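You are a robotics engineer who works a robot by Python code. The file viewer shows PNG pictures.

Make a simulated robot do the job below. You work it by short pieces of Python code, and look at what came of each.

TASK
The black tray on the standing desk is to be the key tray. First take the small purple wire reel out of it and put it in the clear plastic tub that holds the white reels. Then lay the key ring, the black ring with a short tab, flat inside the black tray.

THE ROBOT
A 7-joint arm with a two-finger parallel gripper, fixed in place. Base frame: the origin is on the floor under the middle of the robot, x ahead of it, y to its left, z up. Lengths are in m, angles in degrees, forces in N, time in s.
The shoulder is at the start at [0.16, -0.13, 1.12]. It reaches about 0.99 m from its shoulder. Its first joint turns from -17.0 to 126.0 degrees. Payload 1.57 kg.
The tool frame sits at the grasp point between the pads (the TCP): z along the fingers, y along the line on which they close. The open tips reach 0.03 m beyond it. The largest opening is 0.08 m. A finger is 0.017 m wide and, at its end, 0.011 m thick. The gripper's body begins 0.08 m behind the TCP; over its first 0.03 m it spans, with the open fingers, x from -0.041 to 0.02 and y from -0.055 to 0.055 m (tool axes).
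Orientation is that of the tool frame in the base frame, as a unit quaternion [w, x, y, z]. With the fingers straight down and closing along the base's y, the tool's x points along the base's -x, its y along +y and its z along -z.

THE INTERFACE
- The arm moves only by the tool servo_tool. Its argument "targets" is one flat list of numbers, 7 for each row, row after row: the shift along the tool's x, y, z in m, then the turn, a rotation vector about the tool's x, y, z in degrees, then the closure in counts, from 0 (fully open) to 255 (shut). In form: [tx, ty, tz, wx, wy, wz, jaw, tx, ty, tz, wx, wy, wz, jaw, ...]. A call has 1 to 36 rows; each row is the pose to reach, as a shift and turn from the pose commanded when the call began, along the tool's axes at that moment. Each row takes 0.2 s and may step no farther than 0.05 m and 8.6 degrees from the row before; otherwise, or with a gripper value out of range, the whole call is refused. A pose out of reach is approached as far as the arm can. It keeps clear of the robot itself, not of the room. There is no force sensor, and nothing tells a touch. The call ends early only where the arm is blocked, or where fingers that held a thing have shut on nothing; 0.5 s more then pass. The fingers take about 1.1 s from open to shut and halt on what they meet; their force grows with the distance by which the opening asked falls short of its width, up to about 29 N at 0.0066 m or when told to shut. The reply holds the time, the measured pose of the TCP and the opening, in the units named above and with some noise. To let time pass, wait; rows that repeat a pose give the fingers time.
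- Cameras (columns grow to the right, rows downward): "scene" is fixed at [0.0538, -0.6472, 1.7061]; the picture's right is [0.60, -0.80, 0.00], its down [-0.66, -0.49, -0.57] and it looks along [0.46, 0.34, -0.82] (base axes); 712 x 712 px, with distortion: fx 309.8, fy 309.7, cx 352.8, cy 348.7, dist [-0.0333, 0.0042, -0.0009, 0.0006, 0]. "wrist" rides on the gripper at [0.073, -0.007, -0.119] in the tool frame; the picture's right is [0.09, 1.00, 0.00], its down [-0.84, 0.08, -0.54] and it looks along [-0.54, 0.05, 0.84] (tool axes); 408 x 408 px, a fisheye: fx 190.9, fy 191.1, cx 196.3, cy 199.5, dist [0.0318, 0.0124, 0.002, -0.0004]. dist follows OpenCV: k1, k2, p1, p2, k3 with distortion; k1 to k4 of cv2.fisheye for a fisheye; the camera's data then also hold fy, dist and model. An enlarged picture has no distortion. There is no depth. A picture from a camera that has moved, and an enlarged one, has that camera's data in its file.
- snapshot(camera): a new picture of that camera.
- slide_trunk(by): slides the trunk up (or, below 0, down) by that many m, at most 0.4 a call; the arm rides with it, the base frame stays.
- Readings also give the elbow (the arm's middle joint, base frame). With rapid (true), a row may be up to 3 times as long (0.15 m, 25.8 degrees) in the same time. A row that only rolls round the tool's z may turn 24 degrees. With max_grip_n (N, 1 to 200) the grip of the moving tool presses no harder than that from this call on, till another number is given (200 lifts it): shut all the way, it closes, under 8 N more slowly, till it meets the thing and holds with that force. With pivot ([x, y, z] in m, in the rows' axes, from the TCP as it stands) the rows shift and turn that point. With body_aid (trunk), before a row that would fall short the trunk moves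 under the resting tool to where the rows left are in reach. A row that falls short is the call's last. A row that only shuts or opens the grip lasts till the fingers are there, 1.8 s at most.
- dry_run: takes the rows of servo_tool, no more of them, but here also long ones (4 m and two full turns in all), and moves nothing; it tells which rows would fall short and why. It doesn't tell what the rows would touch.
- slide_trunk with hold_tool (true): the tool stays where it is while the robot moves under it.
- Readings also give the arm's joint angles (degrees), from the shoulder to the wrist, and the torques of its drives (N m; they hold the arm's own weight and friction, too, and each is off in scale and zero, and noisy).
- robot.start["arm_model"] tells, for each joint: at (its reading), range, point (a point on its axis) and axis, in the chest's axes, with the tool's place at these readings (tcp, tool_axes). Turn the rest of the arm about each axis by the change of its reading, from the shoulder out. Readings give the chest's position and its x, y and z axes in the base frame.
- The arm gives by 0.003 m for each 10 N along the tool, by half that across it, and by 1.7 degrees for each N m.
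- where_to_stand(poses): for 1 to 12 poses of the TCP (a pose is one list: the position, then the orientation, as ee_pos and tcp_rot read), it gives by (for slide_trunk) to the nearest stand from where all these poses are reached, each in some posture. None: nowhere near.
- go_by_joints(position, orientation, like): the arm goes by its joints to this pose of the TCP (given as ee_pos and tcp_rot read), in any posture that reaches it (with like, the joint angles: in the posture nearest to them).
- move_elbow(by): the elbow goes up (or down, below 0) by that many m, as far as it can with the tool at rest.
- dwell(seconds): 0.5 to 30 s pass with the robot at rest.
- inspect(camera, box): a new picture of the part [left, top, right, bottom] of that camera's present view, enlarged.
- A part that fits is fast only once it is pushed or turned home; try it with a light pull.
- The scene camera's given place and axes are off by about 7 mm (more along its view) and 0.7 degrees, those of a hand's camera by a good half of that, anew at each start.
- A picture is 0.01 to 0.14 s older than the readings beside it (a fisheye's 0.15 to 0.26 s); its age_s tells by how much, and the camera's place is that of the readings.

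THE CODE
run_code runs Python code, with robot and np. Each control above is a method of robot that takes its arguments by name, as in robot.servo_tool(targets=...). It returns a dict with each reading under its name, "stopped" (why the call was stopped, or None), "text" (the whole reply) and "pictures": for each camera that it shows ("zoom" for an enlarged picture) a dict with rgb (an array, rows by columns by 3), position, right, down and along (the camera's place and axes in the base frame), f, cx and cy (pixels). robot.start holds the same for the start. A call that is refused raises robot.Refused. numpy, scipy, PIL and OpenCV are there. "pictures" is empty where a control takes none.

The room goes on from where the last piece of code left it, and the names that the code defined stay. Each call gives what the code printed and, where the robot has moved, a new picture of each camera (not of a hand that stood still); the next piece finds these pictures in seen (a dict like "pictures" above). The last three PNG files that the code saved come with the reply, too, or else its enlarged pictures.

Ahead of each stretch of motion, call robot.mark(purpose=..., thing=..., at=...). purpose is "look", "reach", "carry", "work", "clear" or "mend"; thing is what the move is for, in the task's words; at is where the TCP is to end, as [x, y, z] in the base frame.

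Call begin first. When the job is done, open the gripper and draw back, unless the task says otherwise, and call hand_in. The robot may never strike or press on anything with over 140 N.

Request:
begin()

```text
The code runs in /workdir/runs/start0.
t: 0.0
ee_pos: [0.4333, -0.0215, 1.3183]
tcp_rot: [-0.001, 0.0, 1.0, 0.0]
width: 0.0802
joint angles: [3.6, -15.8, 18.6, 107.1, 5.0, 88.0, 14.2]
joint torques: [0.29, -3.28, -1.18, -8.31, 0.03, 0.05, -0.01]
elbow: [0.0879, -0.1139, 1.5174]
trunk travel left (down, up): [-0.695, 0.095]
chest position: [0.1599, 0.0001, 1.1195]
chest axes: [[1.0, -0.0002, -0.0003], [0.0002, 1.0, -0.0003], [0.0003, 0.0003, 1.0]]
at 0 s; pictures: scene, wrist
```

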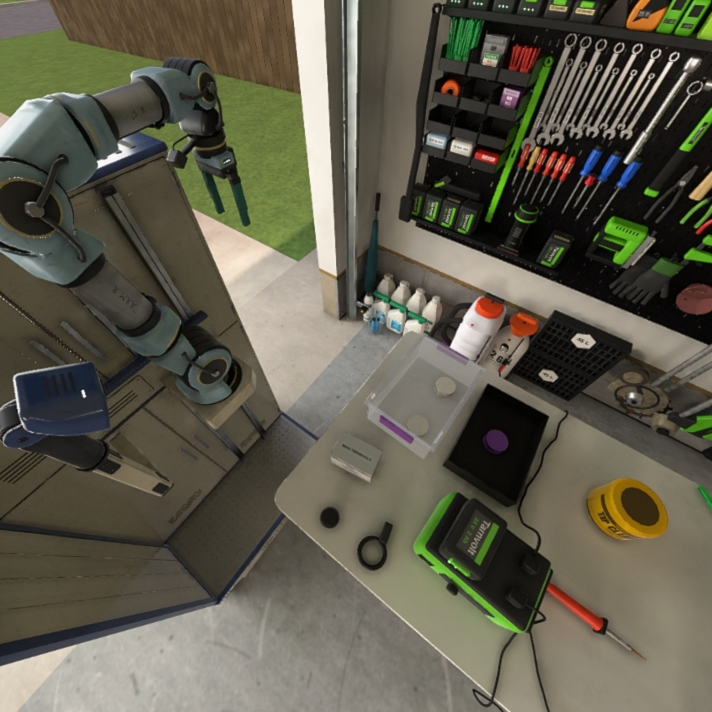

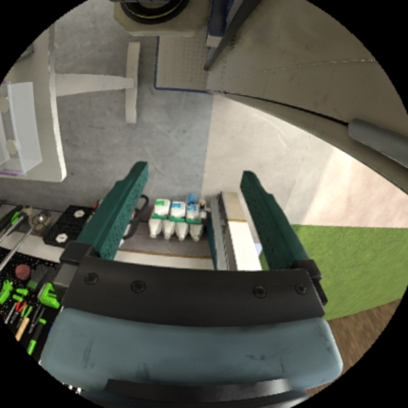

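```python
print(robot.start.keys())
for k,v in robot.start.items():
    if k!='pictures': print(k, v)
for c,p in robot.start['pictures'].items():
    print(c,{k:v for k,v in p.items() if k!='rgb'})
z1=robot.inspect(camera='scene',box=[350,320,570,540])
z2=robot.inspect(camera='scene',box=[300,480,420,600])
z3=robot.inspect(camera='scene',box=[436,385,556,505])
print({k:v for k,v in z1['pictures']['zoom'].items() if k!='rgb'}, z1['pictures']['zoom']['rgb'].shape)
```

```text
dict_keys(['stopped', 'text', 't', 'ee_pos', 'tcp_rot', 'width', 'joint angles', 'joint torques', 'elbow', 'trunk travel left (down, up)', 'chest position', 'chest axes', 'pictures', 'arm_model'])
stopped None
text t: 0.0
ee_pos: [0.4333, -0.0215, 1.3183]
tcp_rot: [-0.001, 0.0, 1.0, 0.0]
width: 0.0802
joint angles: [3.6, -15.8, 18.6, 107.1, 5.0, 88.0, 14.2]
joint torques: [0.29, -3.28, -1.18, -8.31, 0.03, 0.05, -0.01]
elbow: [0.0879, -0.1139, 1.5174]
trunk travel left (down, up): [-0.695, 0.095]
chest position: [0.1599, 0.0001, 1.1195]
chest axes: [[1.0, -0.0002, -0.0003], [0.0002, 1.0, -0.0003], [0.0003, 0.0003, 1.0]]
t 0.0
ee_pos [0.4333, -0.0215, 1.3183]
tcp_rot [-0.001, 0.0, 1.0, 0.0]
width 0.0802
joint angles [3.6, -15.8, 18.6, 107.1, 5.0, 88.0, 14.2]
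joint torques [0.29, -3.28, -1.18, -8.31, 0.03, 0.05, -0.01]
elbow [0.0879, -0.1139, 1.5174]
trunk travel left (down, up) [-0.695, 0.095]
chest position [0.1599, 0.0001, 1.1195]
chest axes [[1.0, -0.0002, -0.0003], [0.0002, 1.0, -0.0003], [0.0003, 0.0003, 1.0]]
arm_model {'at': [3.59, -15.84, 18.61, 107.08, 5.0, 87.98, 14.18], 'range': [[-15.0, 124.0], [-18.0, 155.0], [-147.0, 147.0], [2.0, 147.0], [-164.0, 164.0], [-115.0, 115.0], [-172.0, 172.0]], 'point': [[-0.0003, -0.1303, -0.0996], [-0.0003, -0.1303, 0.0004], [-0.0332, -0.1283, 0.1166], [-0.0738, -0.1133, 0.398], [0.0375, -0.0817, 0.4329], [0.2728, -0.0222, 0.4243], [0.2728, -0.0222, 0.3543]], 'axis': [[0.0003, 0.0003, -1.0], [0.0626, 0.998, 0.0003], [-0.2726, 0.0168, 0.962], [-0.247, 0.9651, -0.0869], [0.9689, 0.2448, -0.035], [-0.245, 0.9695, 0.0003], [0.0002, 0.0003, -1.0]], 'slides': [False, False, False, False, False, False, False], 'tcp': [0.2729, -0.0222, 0.1993], 'tool_axes': [[-1.0, 0.0, -0.0002], [0.0, 1.0, 0.0003], [0.0002, 0.0003, -1.0]]}
scene {'position': array([ 0.0538, -0.6472,  1.7061]), 'right': array([ 0.5982, -0.8014,  0.    ]), 'down': array([-0.6588, -0.4917, -0.5695]), 'along': array([ 0.4564,  0.3406, -0.822 ]), 'f': 309.8, 'cx': 352.8, 'cy': 348.7, 'fy': 309.7, 'dist': array([-0.0333,  0.0042, -0.0009,  0.0006,  0.    ]), 'model': 'radial', 'age_s': 0.089}
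wrist {'position': array([ 0.3593, -0.0291,  1.4384]), 'right': array([-9.130e-02,  9.958e-01,  1.000e-04]), 'down': array([0.837 , 0.0767, 0.5417]), 'along': array([ 0.5394,  0.0496, -0.8406]), 'f': 190.9, 'cx': 196.3, 'cy': 199.5, 'fy': 191.1, 'dist': array([ 0.0318,  0.0124,  0.002 , -0.0004]), 'model': 'fisheye', 'age_s': 0.238}
{'position': array([ 0.0538, -0.6472,  1.7061]), 'right': array([ 0.5982, -0.8014,  0.    ]), 'down': array([-0.6588, -0.4917, -0.5695]), 'along': array([ 0.4564,  0.3406, -0.822 ]), 'f': 975.7, 'cx': 9.1, 'cy': 91.4, 'age_s': 0.089} (712, 712, 3)
at 0 s; pictures: 002_zoom.png, 003_zoom.png, 004_zoom.png
```

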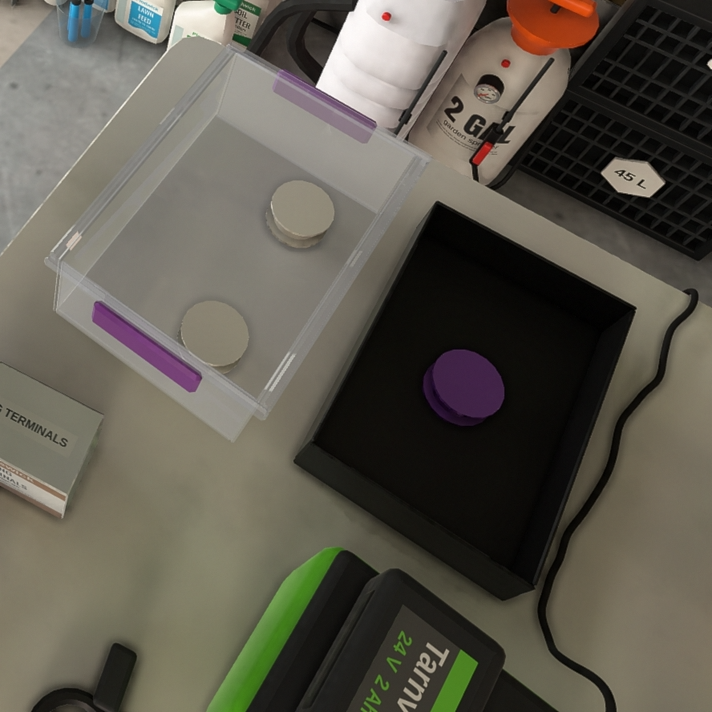

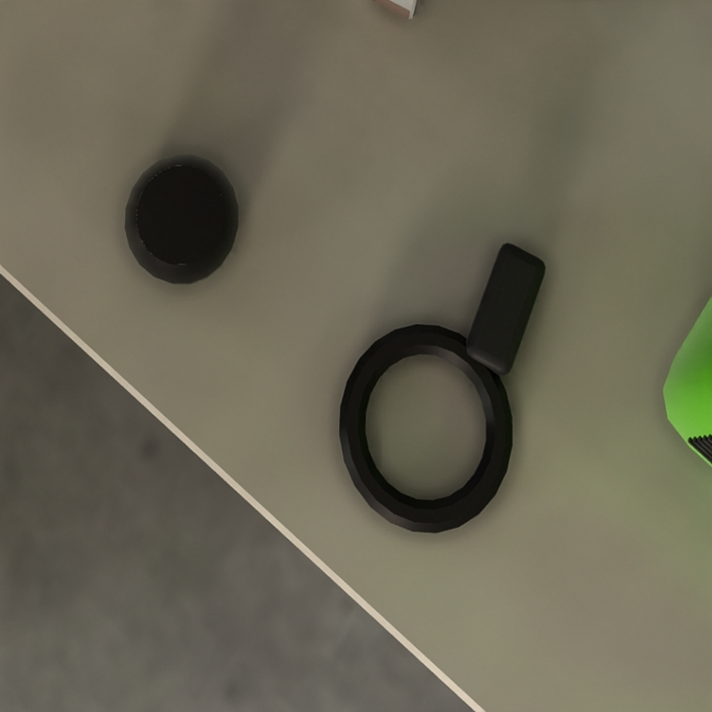

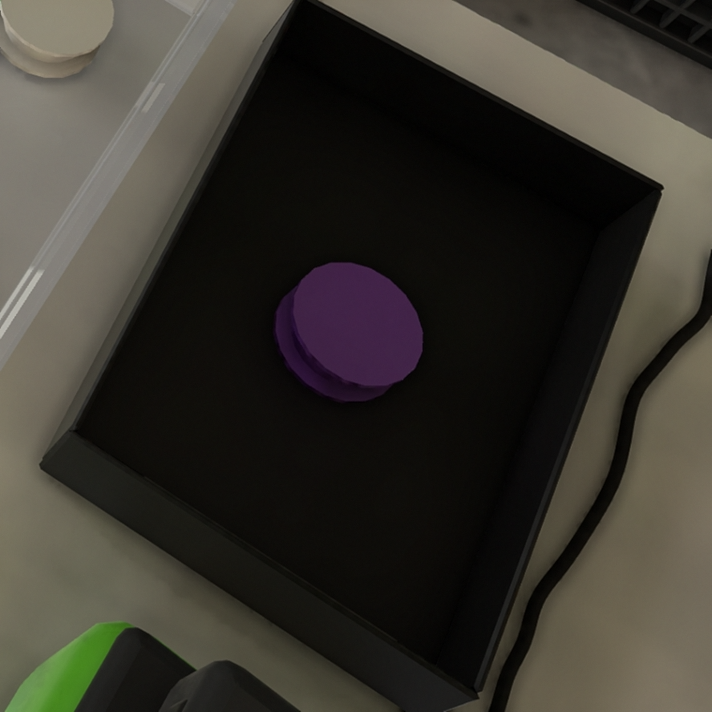

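```python
import cv2
from PIL import Image
from scipy.spatial.transform import Rotation as R
def ray(p,u,v):
    fy=p.get('fy',p['f'])
    K=np.array([[p['f'],0,p['cx']],[0,fy,p['cy']],[0,0,1.]])
    pt=np.array([[[u,v]]],float)
    m=p.get('model')
    if m=='fisheye': n=cv2.fisheye.undistortPoints(pt,K,np.array(p['dist'],float))[0,0]
    elif m=='radial': n=cv2.undistortPoints(pt,K,np.array(p['dist'],float))[0,0]
    else: n=np.array([(u-p['cx'])/p['f'],(v-p['cy'])/fy])
    d=n[0]*np.array(p['right'])+n[1]*np.array(p['down'])+np.array(p['along'])
    return np.array(p['position'],float), d/np.linalg.norm(d)
def onz(p,u,v,z):
    o,d=ray(p,u,v); return o+d*(z-o[2])/d[2]
def proj(p,X):
    X=np.atleast_2d(np.array(X,float))-p['position']
    c=np.stack([X@p['right'],X@p['down'],X@p['along']],1)
    fy=p.get('fy',p['f'])
    K=np.array([[p['f'],0,p['cx']],[0,fy,p['cy']],[0,0,1.]])
    m=p.get('model')
    if m=='fisheye': return cv2.fisheye.projectPoints(c[None],np.zeros(3),np.zeros(3),K,np.array(p['dist'],float))[0][0]
    D=np.array(p['dist'],float) if m=='radial' else np.zeros(5)
    return cv2.projectPoints(c,np.zeros(3),np.zeros(3),K,D)[0][:,0]
def tri(rays):
    A=np.zeros((3,3));b=np.zeros(3)
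    for o,d in rays:
        M=np.eye(3)-np.outer(d,d);A+=M;b+=M@o
    X=np.linalg.solve(A,b)
    return X,[round(float(np.linalg.norm(np.cross(X-o,d))),4) for o,d in rays]
S0=robot.start['pictures']['scene'];W0=robot.start['pictures']['wrist']
Z1=z1['pictures']['zoom'];Z2=z2['pictures']['zoom'];Z3=z3['pictures']['zoom']
Image.fromarray(W0['rgb'][10:210,0:160]).resize((800,1000),Image.LANCZOS).save('w0crop.png')
Z4=robot.inspect(camera='wrist',box=[0,70,120,190])['pictures']['zoom']
Image.fromarray(Z4['rgb']).save('z4.png')
Z5=robot.inspect(camera='scene',box=[355,320,495,460])['pictures']['zoom']
Image.fromarray(Z5['rgb']).save('z5.png')
print({k:v for k,v in Z4.items() if k!='rgb'})
```

```text
{'position': array([ 0.3593, -0.0291,  1.4384]), 'right': array([-9.130e-02,  9.958e-01,  1.000e-04]), 'down': array([0.837 , 0.0767, 0.5417]), 'along': array([ 0.5394,  0.0496, -0.8406]), 'f': 195.0, 'cx': 418.0, 'cy': 418.0, 'age_s': 0.238}
at 0 s; pictures: w0crop.png, z4.png, z5.png
```

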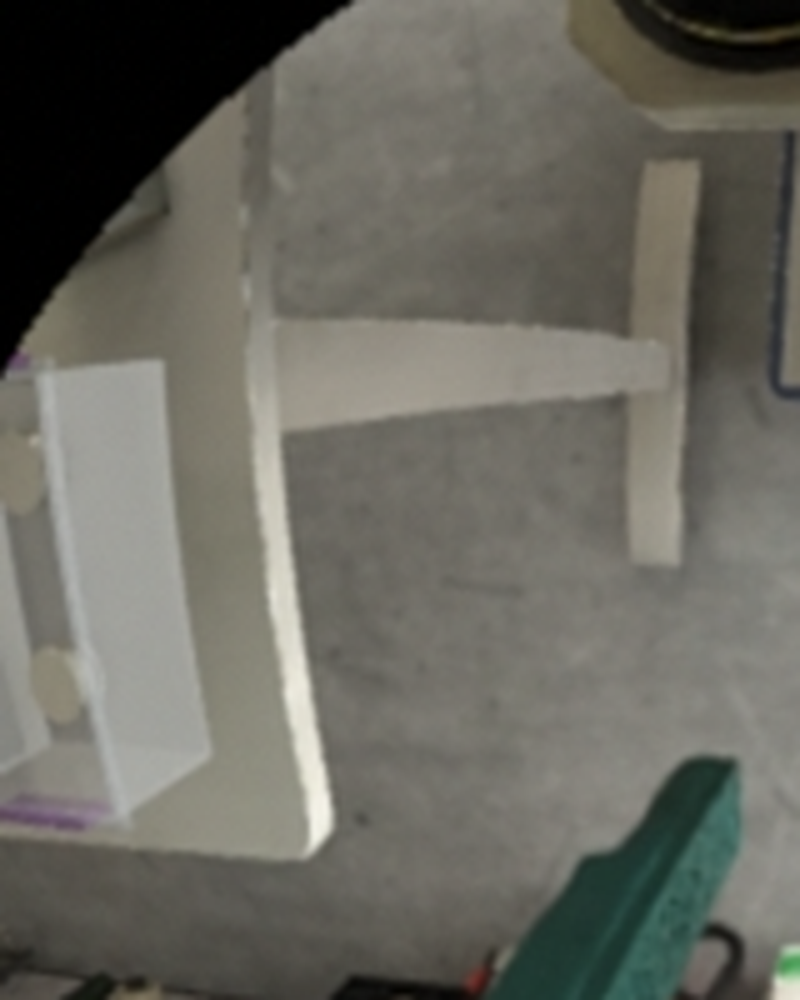

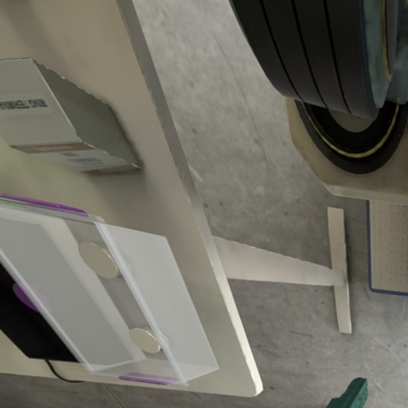

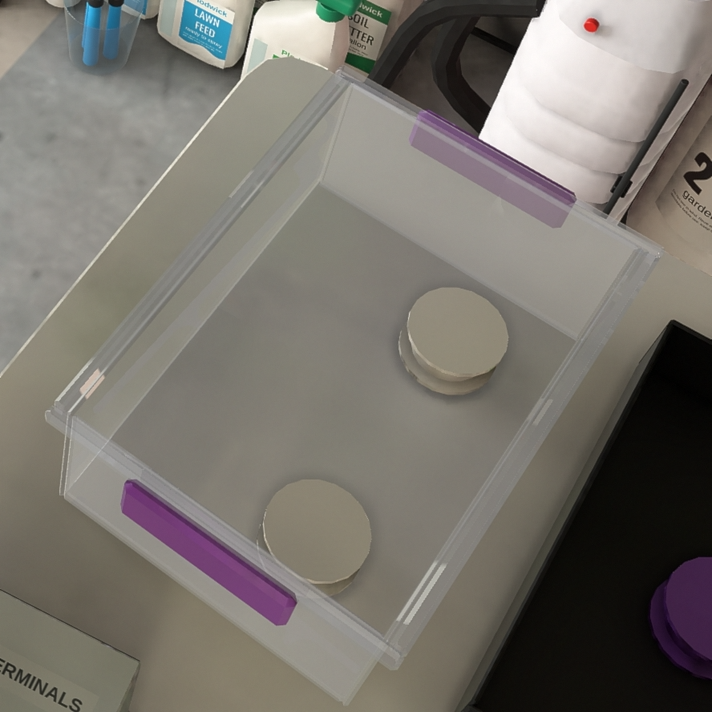

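```python
Z6=robot.inspect(camera='wrist',box=[0,125,70,195])['pictures']['zoom']
Image.fromarray(Z6['rgb']).resize((816,816),Image.LANCZOS).save('z6.png')
Z7=robot.inspect(camera='wrist',box=[0,72,50,122])['pictures']['zoom']
Image.fromarray(Z7['rgb']).resize((816,816),Image.LANCZOS).save('z7.png')
Image.fromarray(Z4['rgb']).resize((1224,1224),Image.LANCZOS).save('z4.png')
for n,a,b in [('reel near',(317,531),(98,260)),('reel far',(457,332),(144,340)),('tub bottom far-left',(320,184),(219,369)),('tub bottom near-left',(63,494),(166,237)),('purple',None,(23,296))]:
    r1=ray(Z5,*a) if a else ray(Z3,358,324)
    print(n,tri([r1,ray(Z4,*b)]))
```

```text
reel near (array([ 0.3645766 , -0.60951796,  0.98826611]), [0.0016, 0.0016])
reel far (array([ 0.50087496, -0.61431477,  0.99044838]), [0.0006, 0.0006])
tub bottom far-left (array([ 0.56159559, -0.50701505,  0.96267836]), [0.0032, 0.0032])
tub bottom near-left (array([ 0.31773206, -0.49576276,  0.95991346]), [0.0011, 0.0011])
purple (array([ 0.4354347 , -0.77699641,  1.00190283]), [0.002, 0.002])
at 0 s; pictures: z6.png, z7.png, z4.png
```

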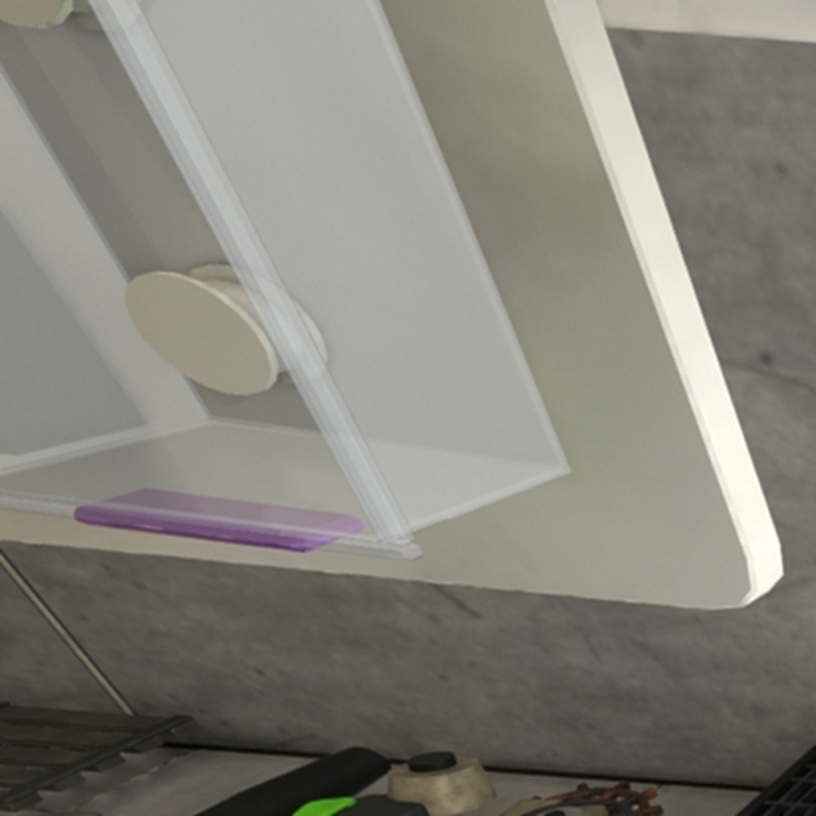

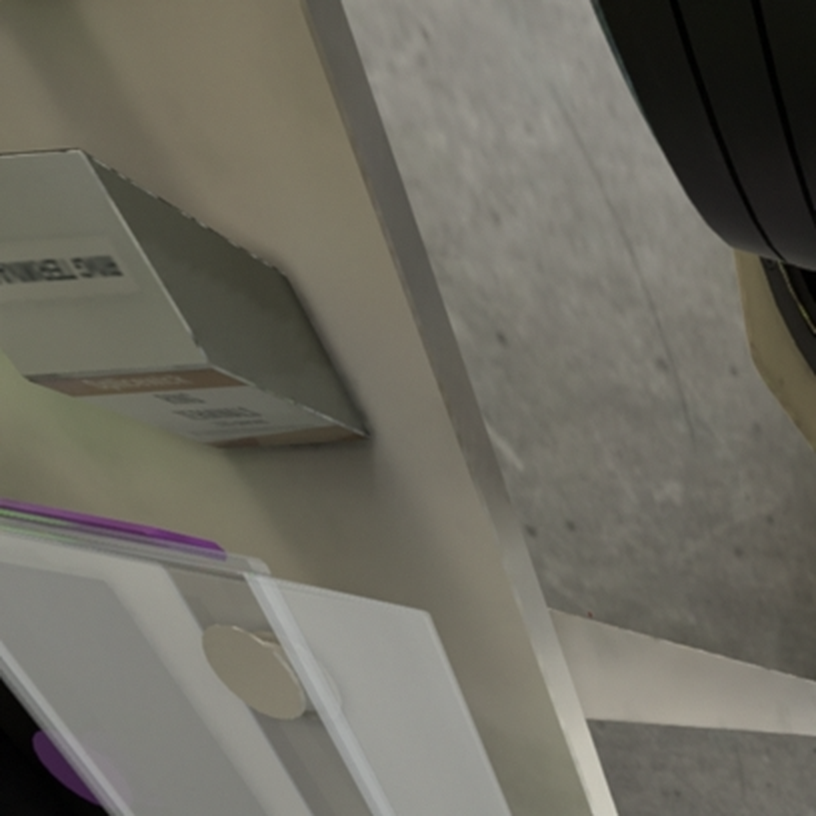

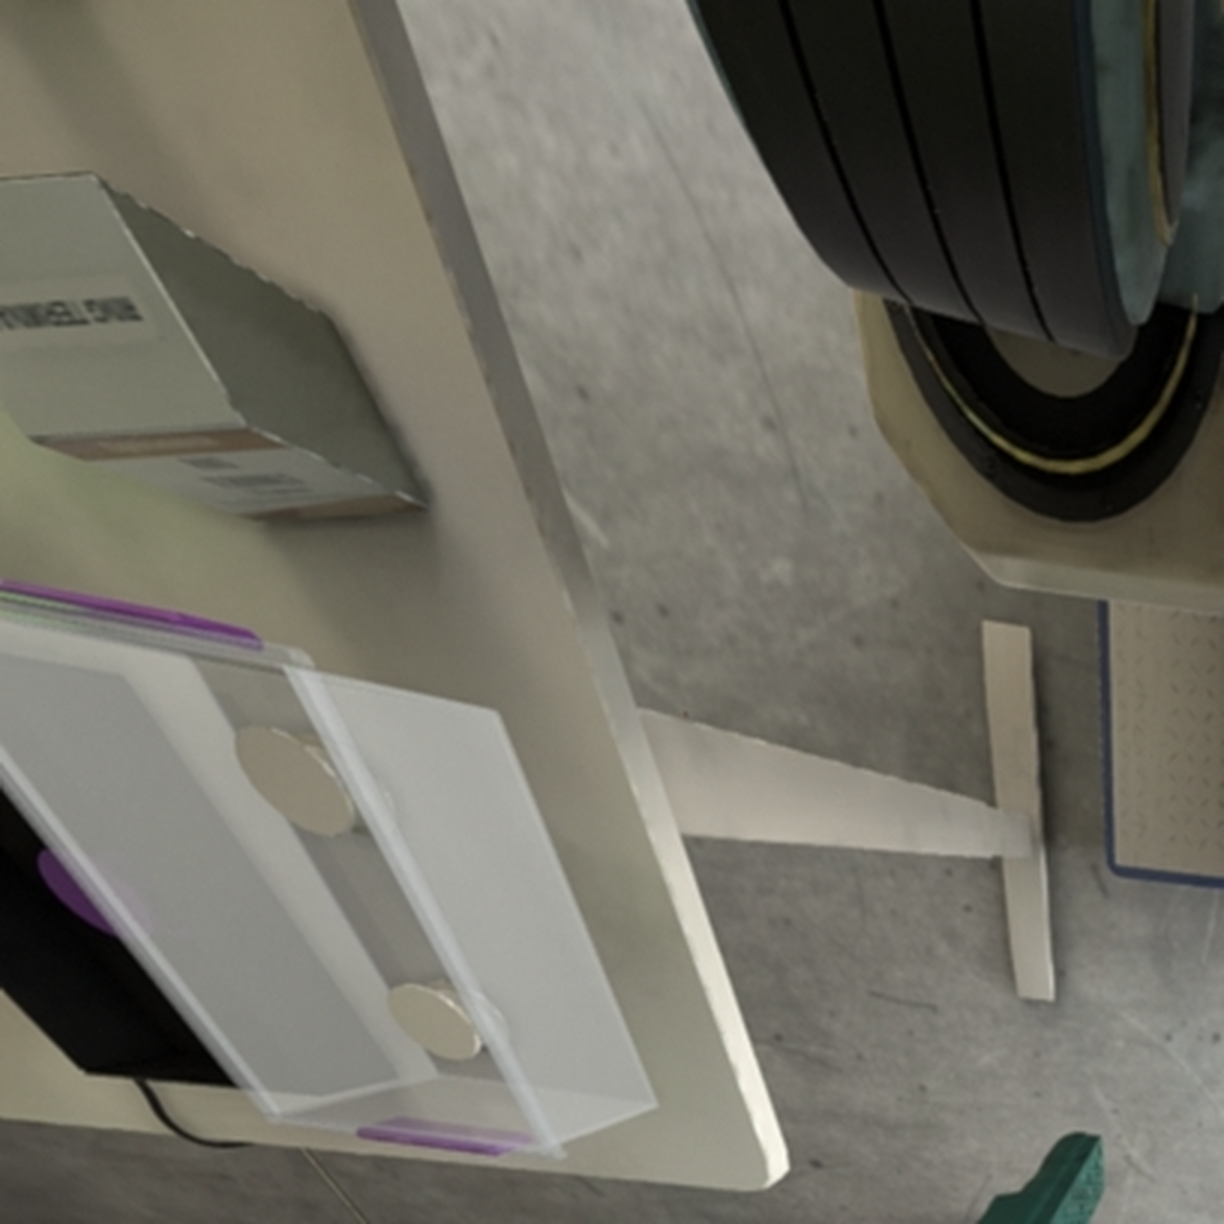

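```python
np.set_printoptions(precision=4,suppress=True)
for n,a,b in [('rim far-left',(341,70),(565/3,1155/3)),('rim near-left',(45,412),(311/3,655/3)),('rim far-right',(664,254),(270/3,1120/3))]:
    print(n,tri([ray(Z5,*a),ray(Z4,*b)]))
print('tray rim far right',tri([ray(Z3,662,187),ray(Z4,85/3,1072/3)]))
print('box top',tri([ray(S0,345,431),ray(Z4,245/3,425/3)]))
zd=0.961
for n,uv in [('fl',(341,70)),('nl',(45,412)),('nr',(400,663)),('fr',(664,254))]: print('tub rim',n,onz(Z5,*uv,1.05))
print('tub bottom nr',onz(Z5,346,705,zd))
for n,uv in [('fl',(437,202)),('nl',(311,441)),('nr',(533,589)),('fr',(636,308))]: print('tray rim',n,onz(Z1,*uv,1.01),onz(Z1,*uv,1.02))
print('tray bottom nl',onz(Z1,294,461,zd),'nr',onz(Z1,503,600,zd))
for uv in [(358,324),(293,305),(423,342),(340,262),(375,386)]: print('purple',onz(Z3,*uv,0.99))
for uv in [(426,428),(340,425),(513,428),(426,324),(426,533),(366,425),(486,428),(524,250),(488,362),(502,243),(546,260)]: print('ring',uv,onz(Z2,*uv,zd+.005))
print('puck',onz(Z2,182,218,zd+.01))
for uv in [(455,495),(415,548),(520,632),(551,562),(480,535)]: print('station',onz(S0,*uv,1.03))
```

```text
rim far-left (array([ 0.5666, -0.4969,  1.0538]), [0.001, 0.001])
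rim near-left (array([ 0.313 , -0.4846,  1.0501]), [0.0012, 0.0012])
rim far-right (array([ 0.5574, -0.6781,  1.0574]), [0.0002, 0.0002])
tray rim far right (array([ 0.5546, -0.8519,  1.0174]), [0.0027, 0.0027])
box top (array([ 0.2365, -0.4858,  1.0264]), [0.0029, 0.0029])
tub rim fl [ 0.5684 -0.496   1.05  ]
tub rim nl [ 0.3143 -0.4849  1.05  ]
tub rim nr [ 0.3102 -0.6695  1.05  ]
tub rim fr [ 0.5634 -0.6784  1.05  ]
tub bottom nr [ 0.3127 -0.6616  0.961 ]
tray rim fl [ 0.5595 -0.6995  1.01  ] [ 0.5522 -0.6987  1.02  ]
tray rim nl [ 0.3289 -0.7039  1.01  ] [ 0.3249 -0.7031  1.02  ]
tray rim nr [ 0.3301 -0.8602  1.01  ] [ 0.3262 -0.8572  1.02  ]
tray rim fr [ 0.5635 -0.8552  1.01  ] [ 0.5562 -0.8523  1.02  ]
tray bottom nl [ 0.3277 -0.7044  0.961 ] nr [ 0.3307 -0.8612  0.961 ]
purple [ 0.4442 -0.7798  0.99  ]
purple [ 0.4358 -0.7555  0.99  ]
purple [ 0.4528 -0.8037  0.99  ]
purple [ 0.4646 -0.7639  0.99  ]
purple [ 0.4243 -0.7948  0.99  ]
ring (426, 428) [ 0.0862 -0.6716  0.966 ]
ring (340, 425) [ 0.0689 -0.647   0.966 ]
ring (513, 428) [ 0.1044 -0.6959  0.966 ]
ring (426, 324) [ 0.1117 -0.6539  0.966 ]
ring (426, 533) [ 0.0618 -0.6884  0.966 ]
ring (366, 425) [ 0.0743 -0.6542  0.966 ]
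ring (486, 428) [ 0.0987 -0.6884  0.966 ]
ring (524, 250) [ 0.1524 -0.6695  0.966 ]
ring (488, 362) [ 0.1154 -0.6781  0.966 ]
ring (502, 243) [ 0.1494 -0.6618  0.966 ]
ring (546, 260) [ 0.1545 -0.6777  0.966 ]
puck [ 0.0851 -0.5629  0.971 ]
station [ 0.2644 -0.7471  1.03  ]
station [ 0.1372 -0.7289  1.03  ]
station [ 0.1358 -0.932   1.03  ]
station [ 0.2647 -0.9424  1.03  ]
station [ 0.2284 -0.8178  1.03  ]
at 0 s; pictures: none, as the robot has not moved
```

```python
R0=R.from_quat([0,1,0,0])
def Ryaw(y): return R.from_euler('z',y,degrees=True)*R0
def quat(r):
    q=r.as_quat(); return [q[3],q[0],q[1],q[2]]
def rot(q): return R.from_quat([q[1],q[2],q[3],q[0]])
cmd={'p':np.array([0.4330,-0.0219,1.3186]),'yaw':0.0,'jaw':0}
def bez(P,n=400):
    P=[np.array(p,float) for p in P]; t=np.linspace(0,1,n)[:,None]
    from math import comb
    k=len(P)-1
    return sum(comb(k,i)*t**i*(1-t)**(k-i)*P[i] for i in range(k+1))
def prof(n,a=0.3):
    t=(np.arange(2000)+.5)/2000
    v=np.minimum(1,np.minimum(t,1-t)/a); v=np.sin(v*np.pi/2)
    s=np.r_[0,np.cumsum(v)];s/=s[-1]
    return np.interp(np.arange(1,n+1)/n,np.linspace(0,1,len(s)),s)
def plan(curve,yaw1,n,jaw1=None,yspan=(0,1),jspan=(0,1),yaw0=None,jaw0=None):
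    yaw0=cmd['yaw'] if yaw0 is None else yaw0
    jaw0=cmd['jaw'] if jaw0 is None else jaw0
    jaw1=jaw0 if jaw1 is None else jaw1
    L=np.r_[0,np.cumsum(np.linalg.norm(np.diff(curve,axis=0),axis=1))]
    out=[]
    for s in prof(n):
        p=np.array([np.interp(s*L[-1],L,curve[:,i]) for i in range(3)])
        fy=np.clip((s-yspan[0])/(yspan[1]-yspan[0]),0,1); fj=np.clip((s-jspan[0])/(jspan[1]-jspan[0]),0,1)
        out.append((p,yaw0+(yaw1-yaw0)*fy,int(round(jaw0+(jaw1-jaw0)*fj))))
    return out
def rows(pl):
    Rc=Ryaw(cmd['yaw']);T=[]
    for p,y,j in pl:
        T+=list(Rc.inv().apply(p-cmd['p']))+list((Rc.inv()*Ryaw(y)).as_rotvec(degrees=True))+[j]
    return [float(x) for x in T]
def check(pl):
    P=np.array([cmd['p']]+[p for p,_,_ in pl]);Y=np.array([cmd['yaw']]+[y for _,y,_ in pl])
    print('rows',len(pl),'max step',np.linalg.norm(np.diff(P,axis=0),axis=1).max(),np.abs(np.diff(Y)).max())
    print(robot.dry_run(targets=rows(pl))['text'])
def go(pl,**kw):
    r=robot.servo_tool(targets=rows(pl),**kw)
    cmd['p'],cmd['yaw'],cmd['jaw']=np.array(pl[-1][0]),pl[-1][1],pl[-1][2]
    print(r['text']);print('stopped',r['stopped'],'cmd',cmd)
    return r
pl=plan(bez([cmd['p'],(0.50,-0.30,1.30),(0.444,-0.78,1.28),(0.444,-0.78,1.085)]),-90,24,yspan=(0,0.92))
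for p in pl: print(p)
check(pl)
print(robot.where_to_stand(poses=[[0.444,-0.78,0.995]+quat(Ryaw(-90)),[0.435,-0.555,0.995]+quat(Ryaw(-90)),[0.086,-0.672,0.99]+quat(Ryaw(0)),[0.42,-0.78,0.995]+quat(Ryaw(0))])['text'])
Z8=robot.inspect(camera='scene',box=[150,110,280,240])['pictures']['zoom']
for s in (-1,1): print(proj(Z8,[0.433,-0.022+s*0.0455,1.3186-0.03]))
```

```text
(array([ 0.4341, -0.0266,  1.3183]), np.float64(-0.5663698489436307), 0)
(array([ 0.4373, -0.0407,  1.3174]), np.float64(-2.2385752254541007), 0)
(array([ 0.4419, -0.0635,  1.3159]), np.float64(-4.937343990868666), 0)
(array([ 0.4471, -0.094 ,  1.3139]), np.float64(-8.534775579282572), 0)
(array([ 0.4523, -0.1309,  1.3115]), np.float64(-12.860280398008133), 0)
(array([ 0.4569, -0.1724,  1.3085]), np.float64(-17.70880467638235), 0)
(array([ 0.4605, -0.2165,  1.3052]), np.float64(-22.85050356171348), 0)
(array([ 0.4632, -0.2612,  1.3014]), np.float64(-28.062746537457258), 0)
(array([ 0.4649, -0.306 ,  1.297 ]), np.float64(-33.27532077265815), 0)
(array([ 0.4657, -0.3507,  1.2921]), np.float64(-38.48789500785904), 0)
(array([ 0.4659, -0.3953,  1.2864]), np.float64(-43.700469243059906), 0)
(array([ 0.4654, -0.4398,  1.2798]), np.float64(-48.913043478260796), 0)
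(array([ 0.4643, -0.4841,  1.2721]), np.float64(-54.12561771346168), 0)
(array([ 0.4627, -0.5282,  1.263 ]), np.float64(-59.33819194866256), 0)
(array([ 0.4606, -0.5718,  1.2523]), np.float64(-64.55076618386344), 0)
(array([ 0.4581, -0.6148,  1.2393]), np.float64(-69.76334041906432), 0)
(array([ 0.4552, -0.6567,  1.2233]), np.float64(-74.97558339480814), 0)
(array([ 0.4521, -0.6964,  1.2037]), np.float64(-80.11728228013922), 0)
(array([ 0.449 , -0.7307,  1.1801]), np.float64(-84.96580655851352), 0)
(array([ 0.4465, -0.7566,  1.1534]), np.float64(-89.2913113772391), 0)
(array([ 0.4449, -0.772 ,  1.1266]), np.float64(-90.0), 0)
(array([ 0.4442, -0.7784,  1.1042]), np.float64(-90.0), 0)
(array([ 0.444 , -0.7799,  1.0899]), np.float64(-90.0), 0)
(array([ 0.444, -0.78 ,  1.085]), np.float64(-90.0), 0)
rows 24 max step 0.04498625381571848 5.21257423520089
every row is in reach
by: 0.0
[[554.4398 609.4021]]
[[418.8503 540.4353]]
at 0 s; pictures: scene, wrist, 011_zoom.png
```

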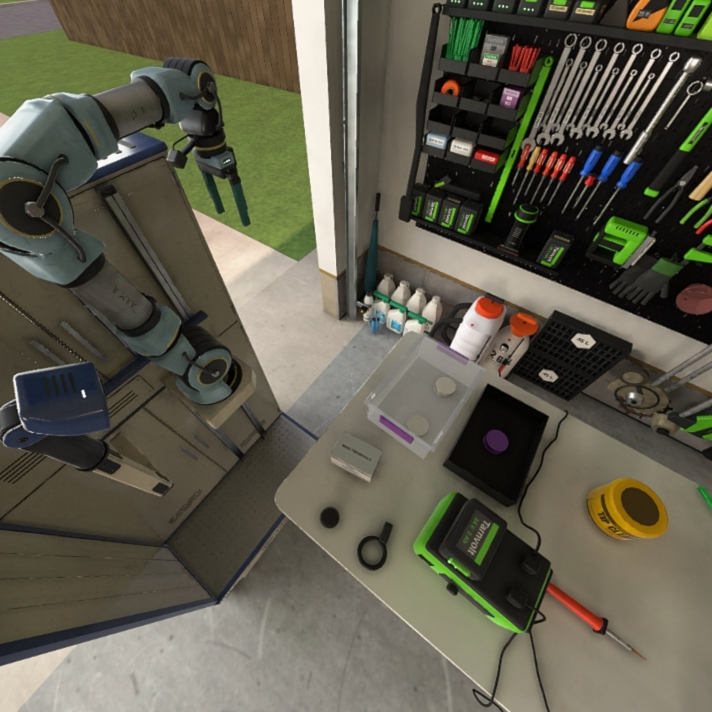

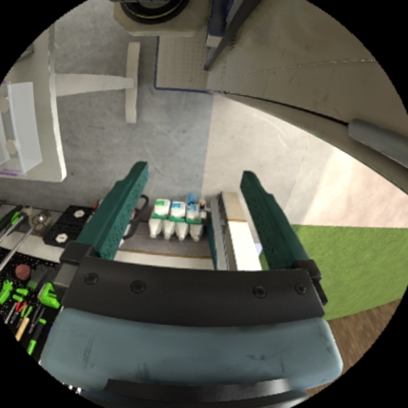

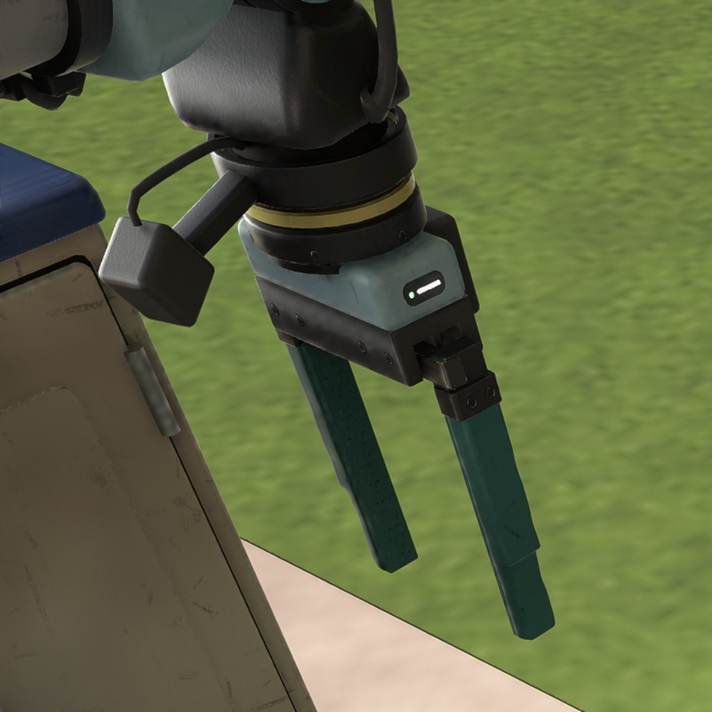

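```python
robot.mark(purpose='reach',thing='small purple wire reel',at=[0.444,-0.78,0.997])
r=go(pl)
W1=robot.snapshot(camera='wrist')['pictures']['wrist']
print(proj(W1,[0.444,-0.78,0.99]))
u,v=proj(W1,[0.444,-0.78,0.99])[0]
ZA=robot.inspect(camera='wrist',box=[int(u-50),int(v-50),int(u+50),int(v+50)])['pictures']['zoom']
ZB=robot.inspect(camera='wrist',box=[70,20,330,280])['pictures']['zoom']
ZC=robot.inspect(camera='scene',box=[440,360,580,500])['pictures']['zoom']
def show(p,name,s=2,g=1.0):
    a=(255*(p['rgb']/255.)**g).astype(np.uint8)
    im=Image.fromarray(a); im.resize((int(im.width*s),int(im.height*s)),Image.LANCZOS).save(name)
show(ZA,'za.png',2,0.7);show(ZB,'zb.png',2,0.7);show(ZC,'zc.png',1,0.7)
```

```text
t: 5.8
ee_pos: [0.4435, -0.7785, 1.0868]
tcp_rot: [0.002, 0.708, 0.706, 0.001]
width: 0.0802
joint angles: [58.4, 55.0, -22.0, 44.8, 18.2, 82.6, 16.2]
joint torques: [0.09, -27.65, -2.43, -7.94, 0.03, 0.05, -0.02]
elbow: [0.332, -0.4368, 1.3224]
joints allow a turn about the tool's z of: [170.0, -200.0]
trunk travel left (down, up): [-0.695, 0.095]
chest position: [0.1608, -0.0007, 1.1197]
chest axes: [[1.0, 0.0, -0.0004], [0.0, 1.0, 0.0006], [0.0004, -0.0006, 1.0]]
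stopped None cmd {'p': array([ 0.444, -0.78 ,  1.085]), 'yaw': np.float64(-90.0), 'jaw': 0}
[[195.9131 152.3661]]
at 6 s; pictures: scene, wrist, za.png, zb.png, zc.png
```

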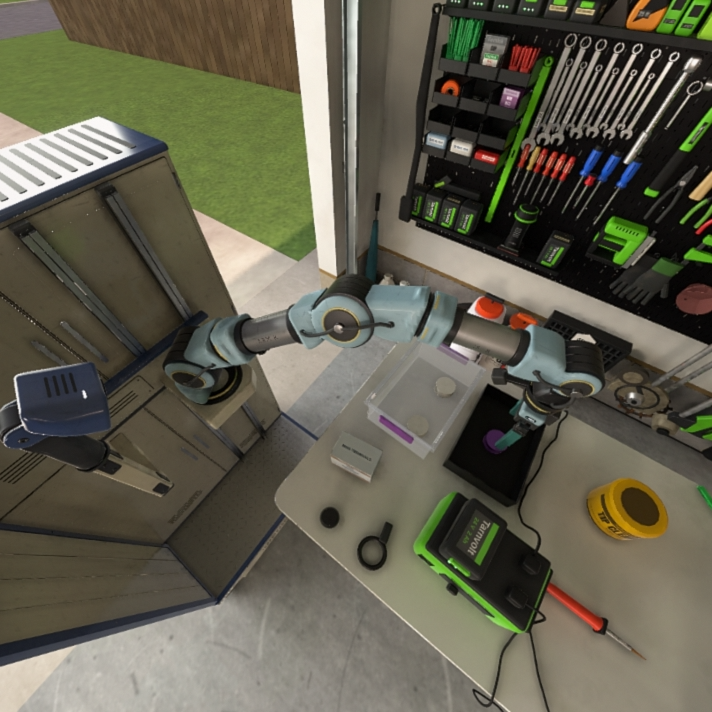

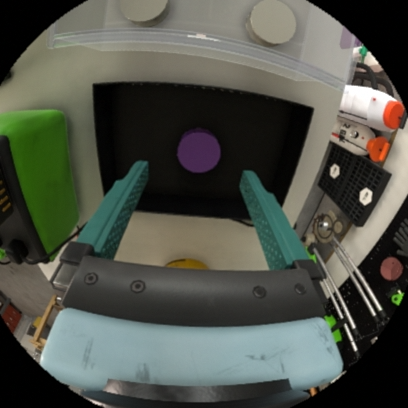

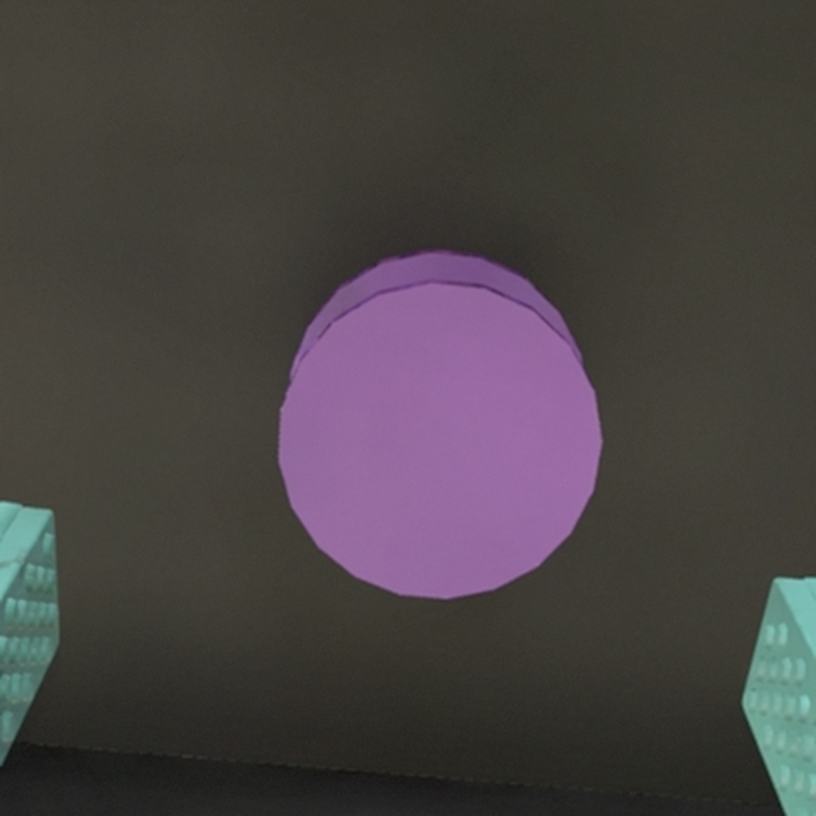

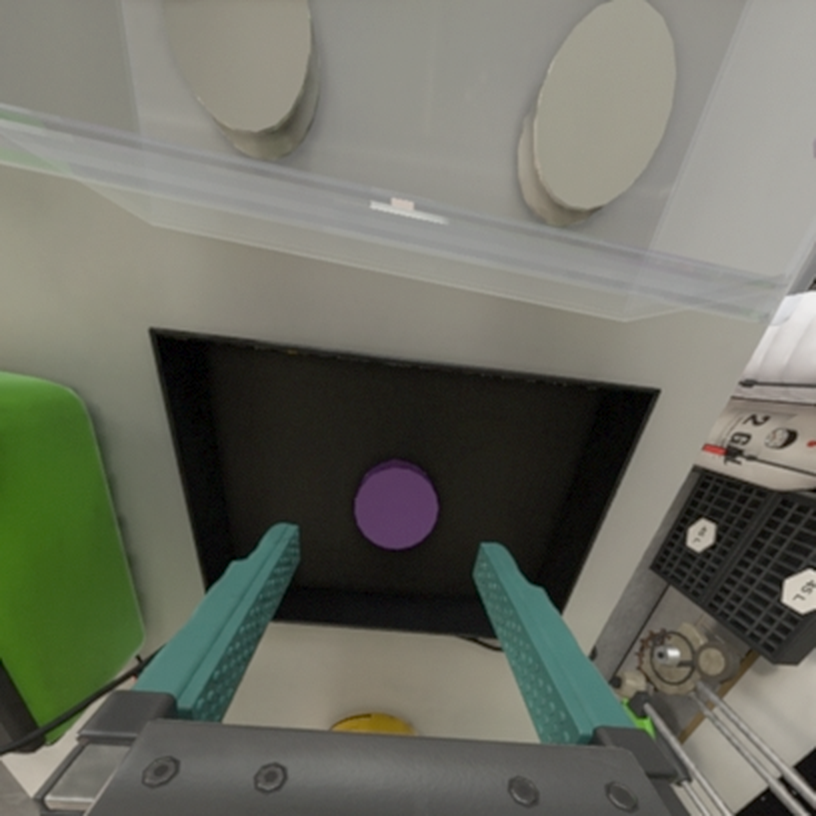

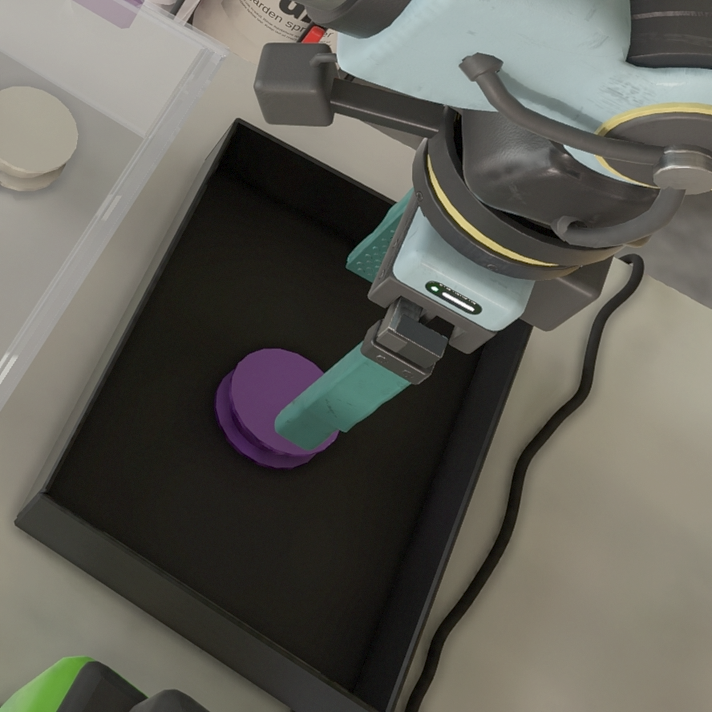

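```python
ZD=robot.inspect(camera='wrist',box=[105,0,185,80])['pictures']['zoom']
ZE=robot.inspect(camera='wrist',box=[235,0,355,120])['pictures']['zoom']
ZF=robot.inspect(camera='wrist',box=[70,35,150,115])['pictures']['zoom']
show(ZD,'zd.png',2,1);show(ZE,'ze.png',2,0.7);show(ZF,'zf.png',2,0.6)
for Z in (ZA,ZB,ZD,ZE,ZF,W1): print(Z['position'],Z['along'],Z['f'])
s=robot.snapshot(camera='wrist');print(s['text'])
```

```text
[ 0.4373 -0.7066  1.2069] [ 0.0517 -0.5403 -0.8399] 701.8
[ 0.4373 -0.7066  1.2069] [ 0.0517 -0.5403 -0.8399] 178.6
[ 0.4373 -0.7066  1.2069] [ 0.0517 -0.5403 -0.8399] 401.5
[ 0.4373 -0.7066  1.2069] [ 0.0517 -0.5403 -0.8399] 211.6
[ 0.4373 -0.7066  1.2069] [ 0.0517 -0.5403 -0.8399] 478.2
[ 0.4373 -0.7066  1.2069] [ 0.0517 -0.5403 -0.8399] 190.9
taken
at 6 s; pictures: zd.png, ze.png, zf.png
```

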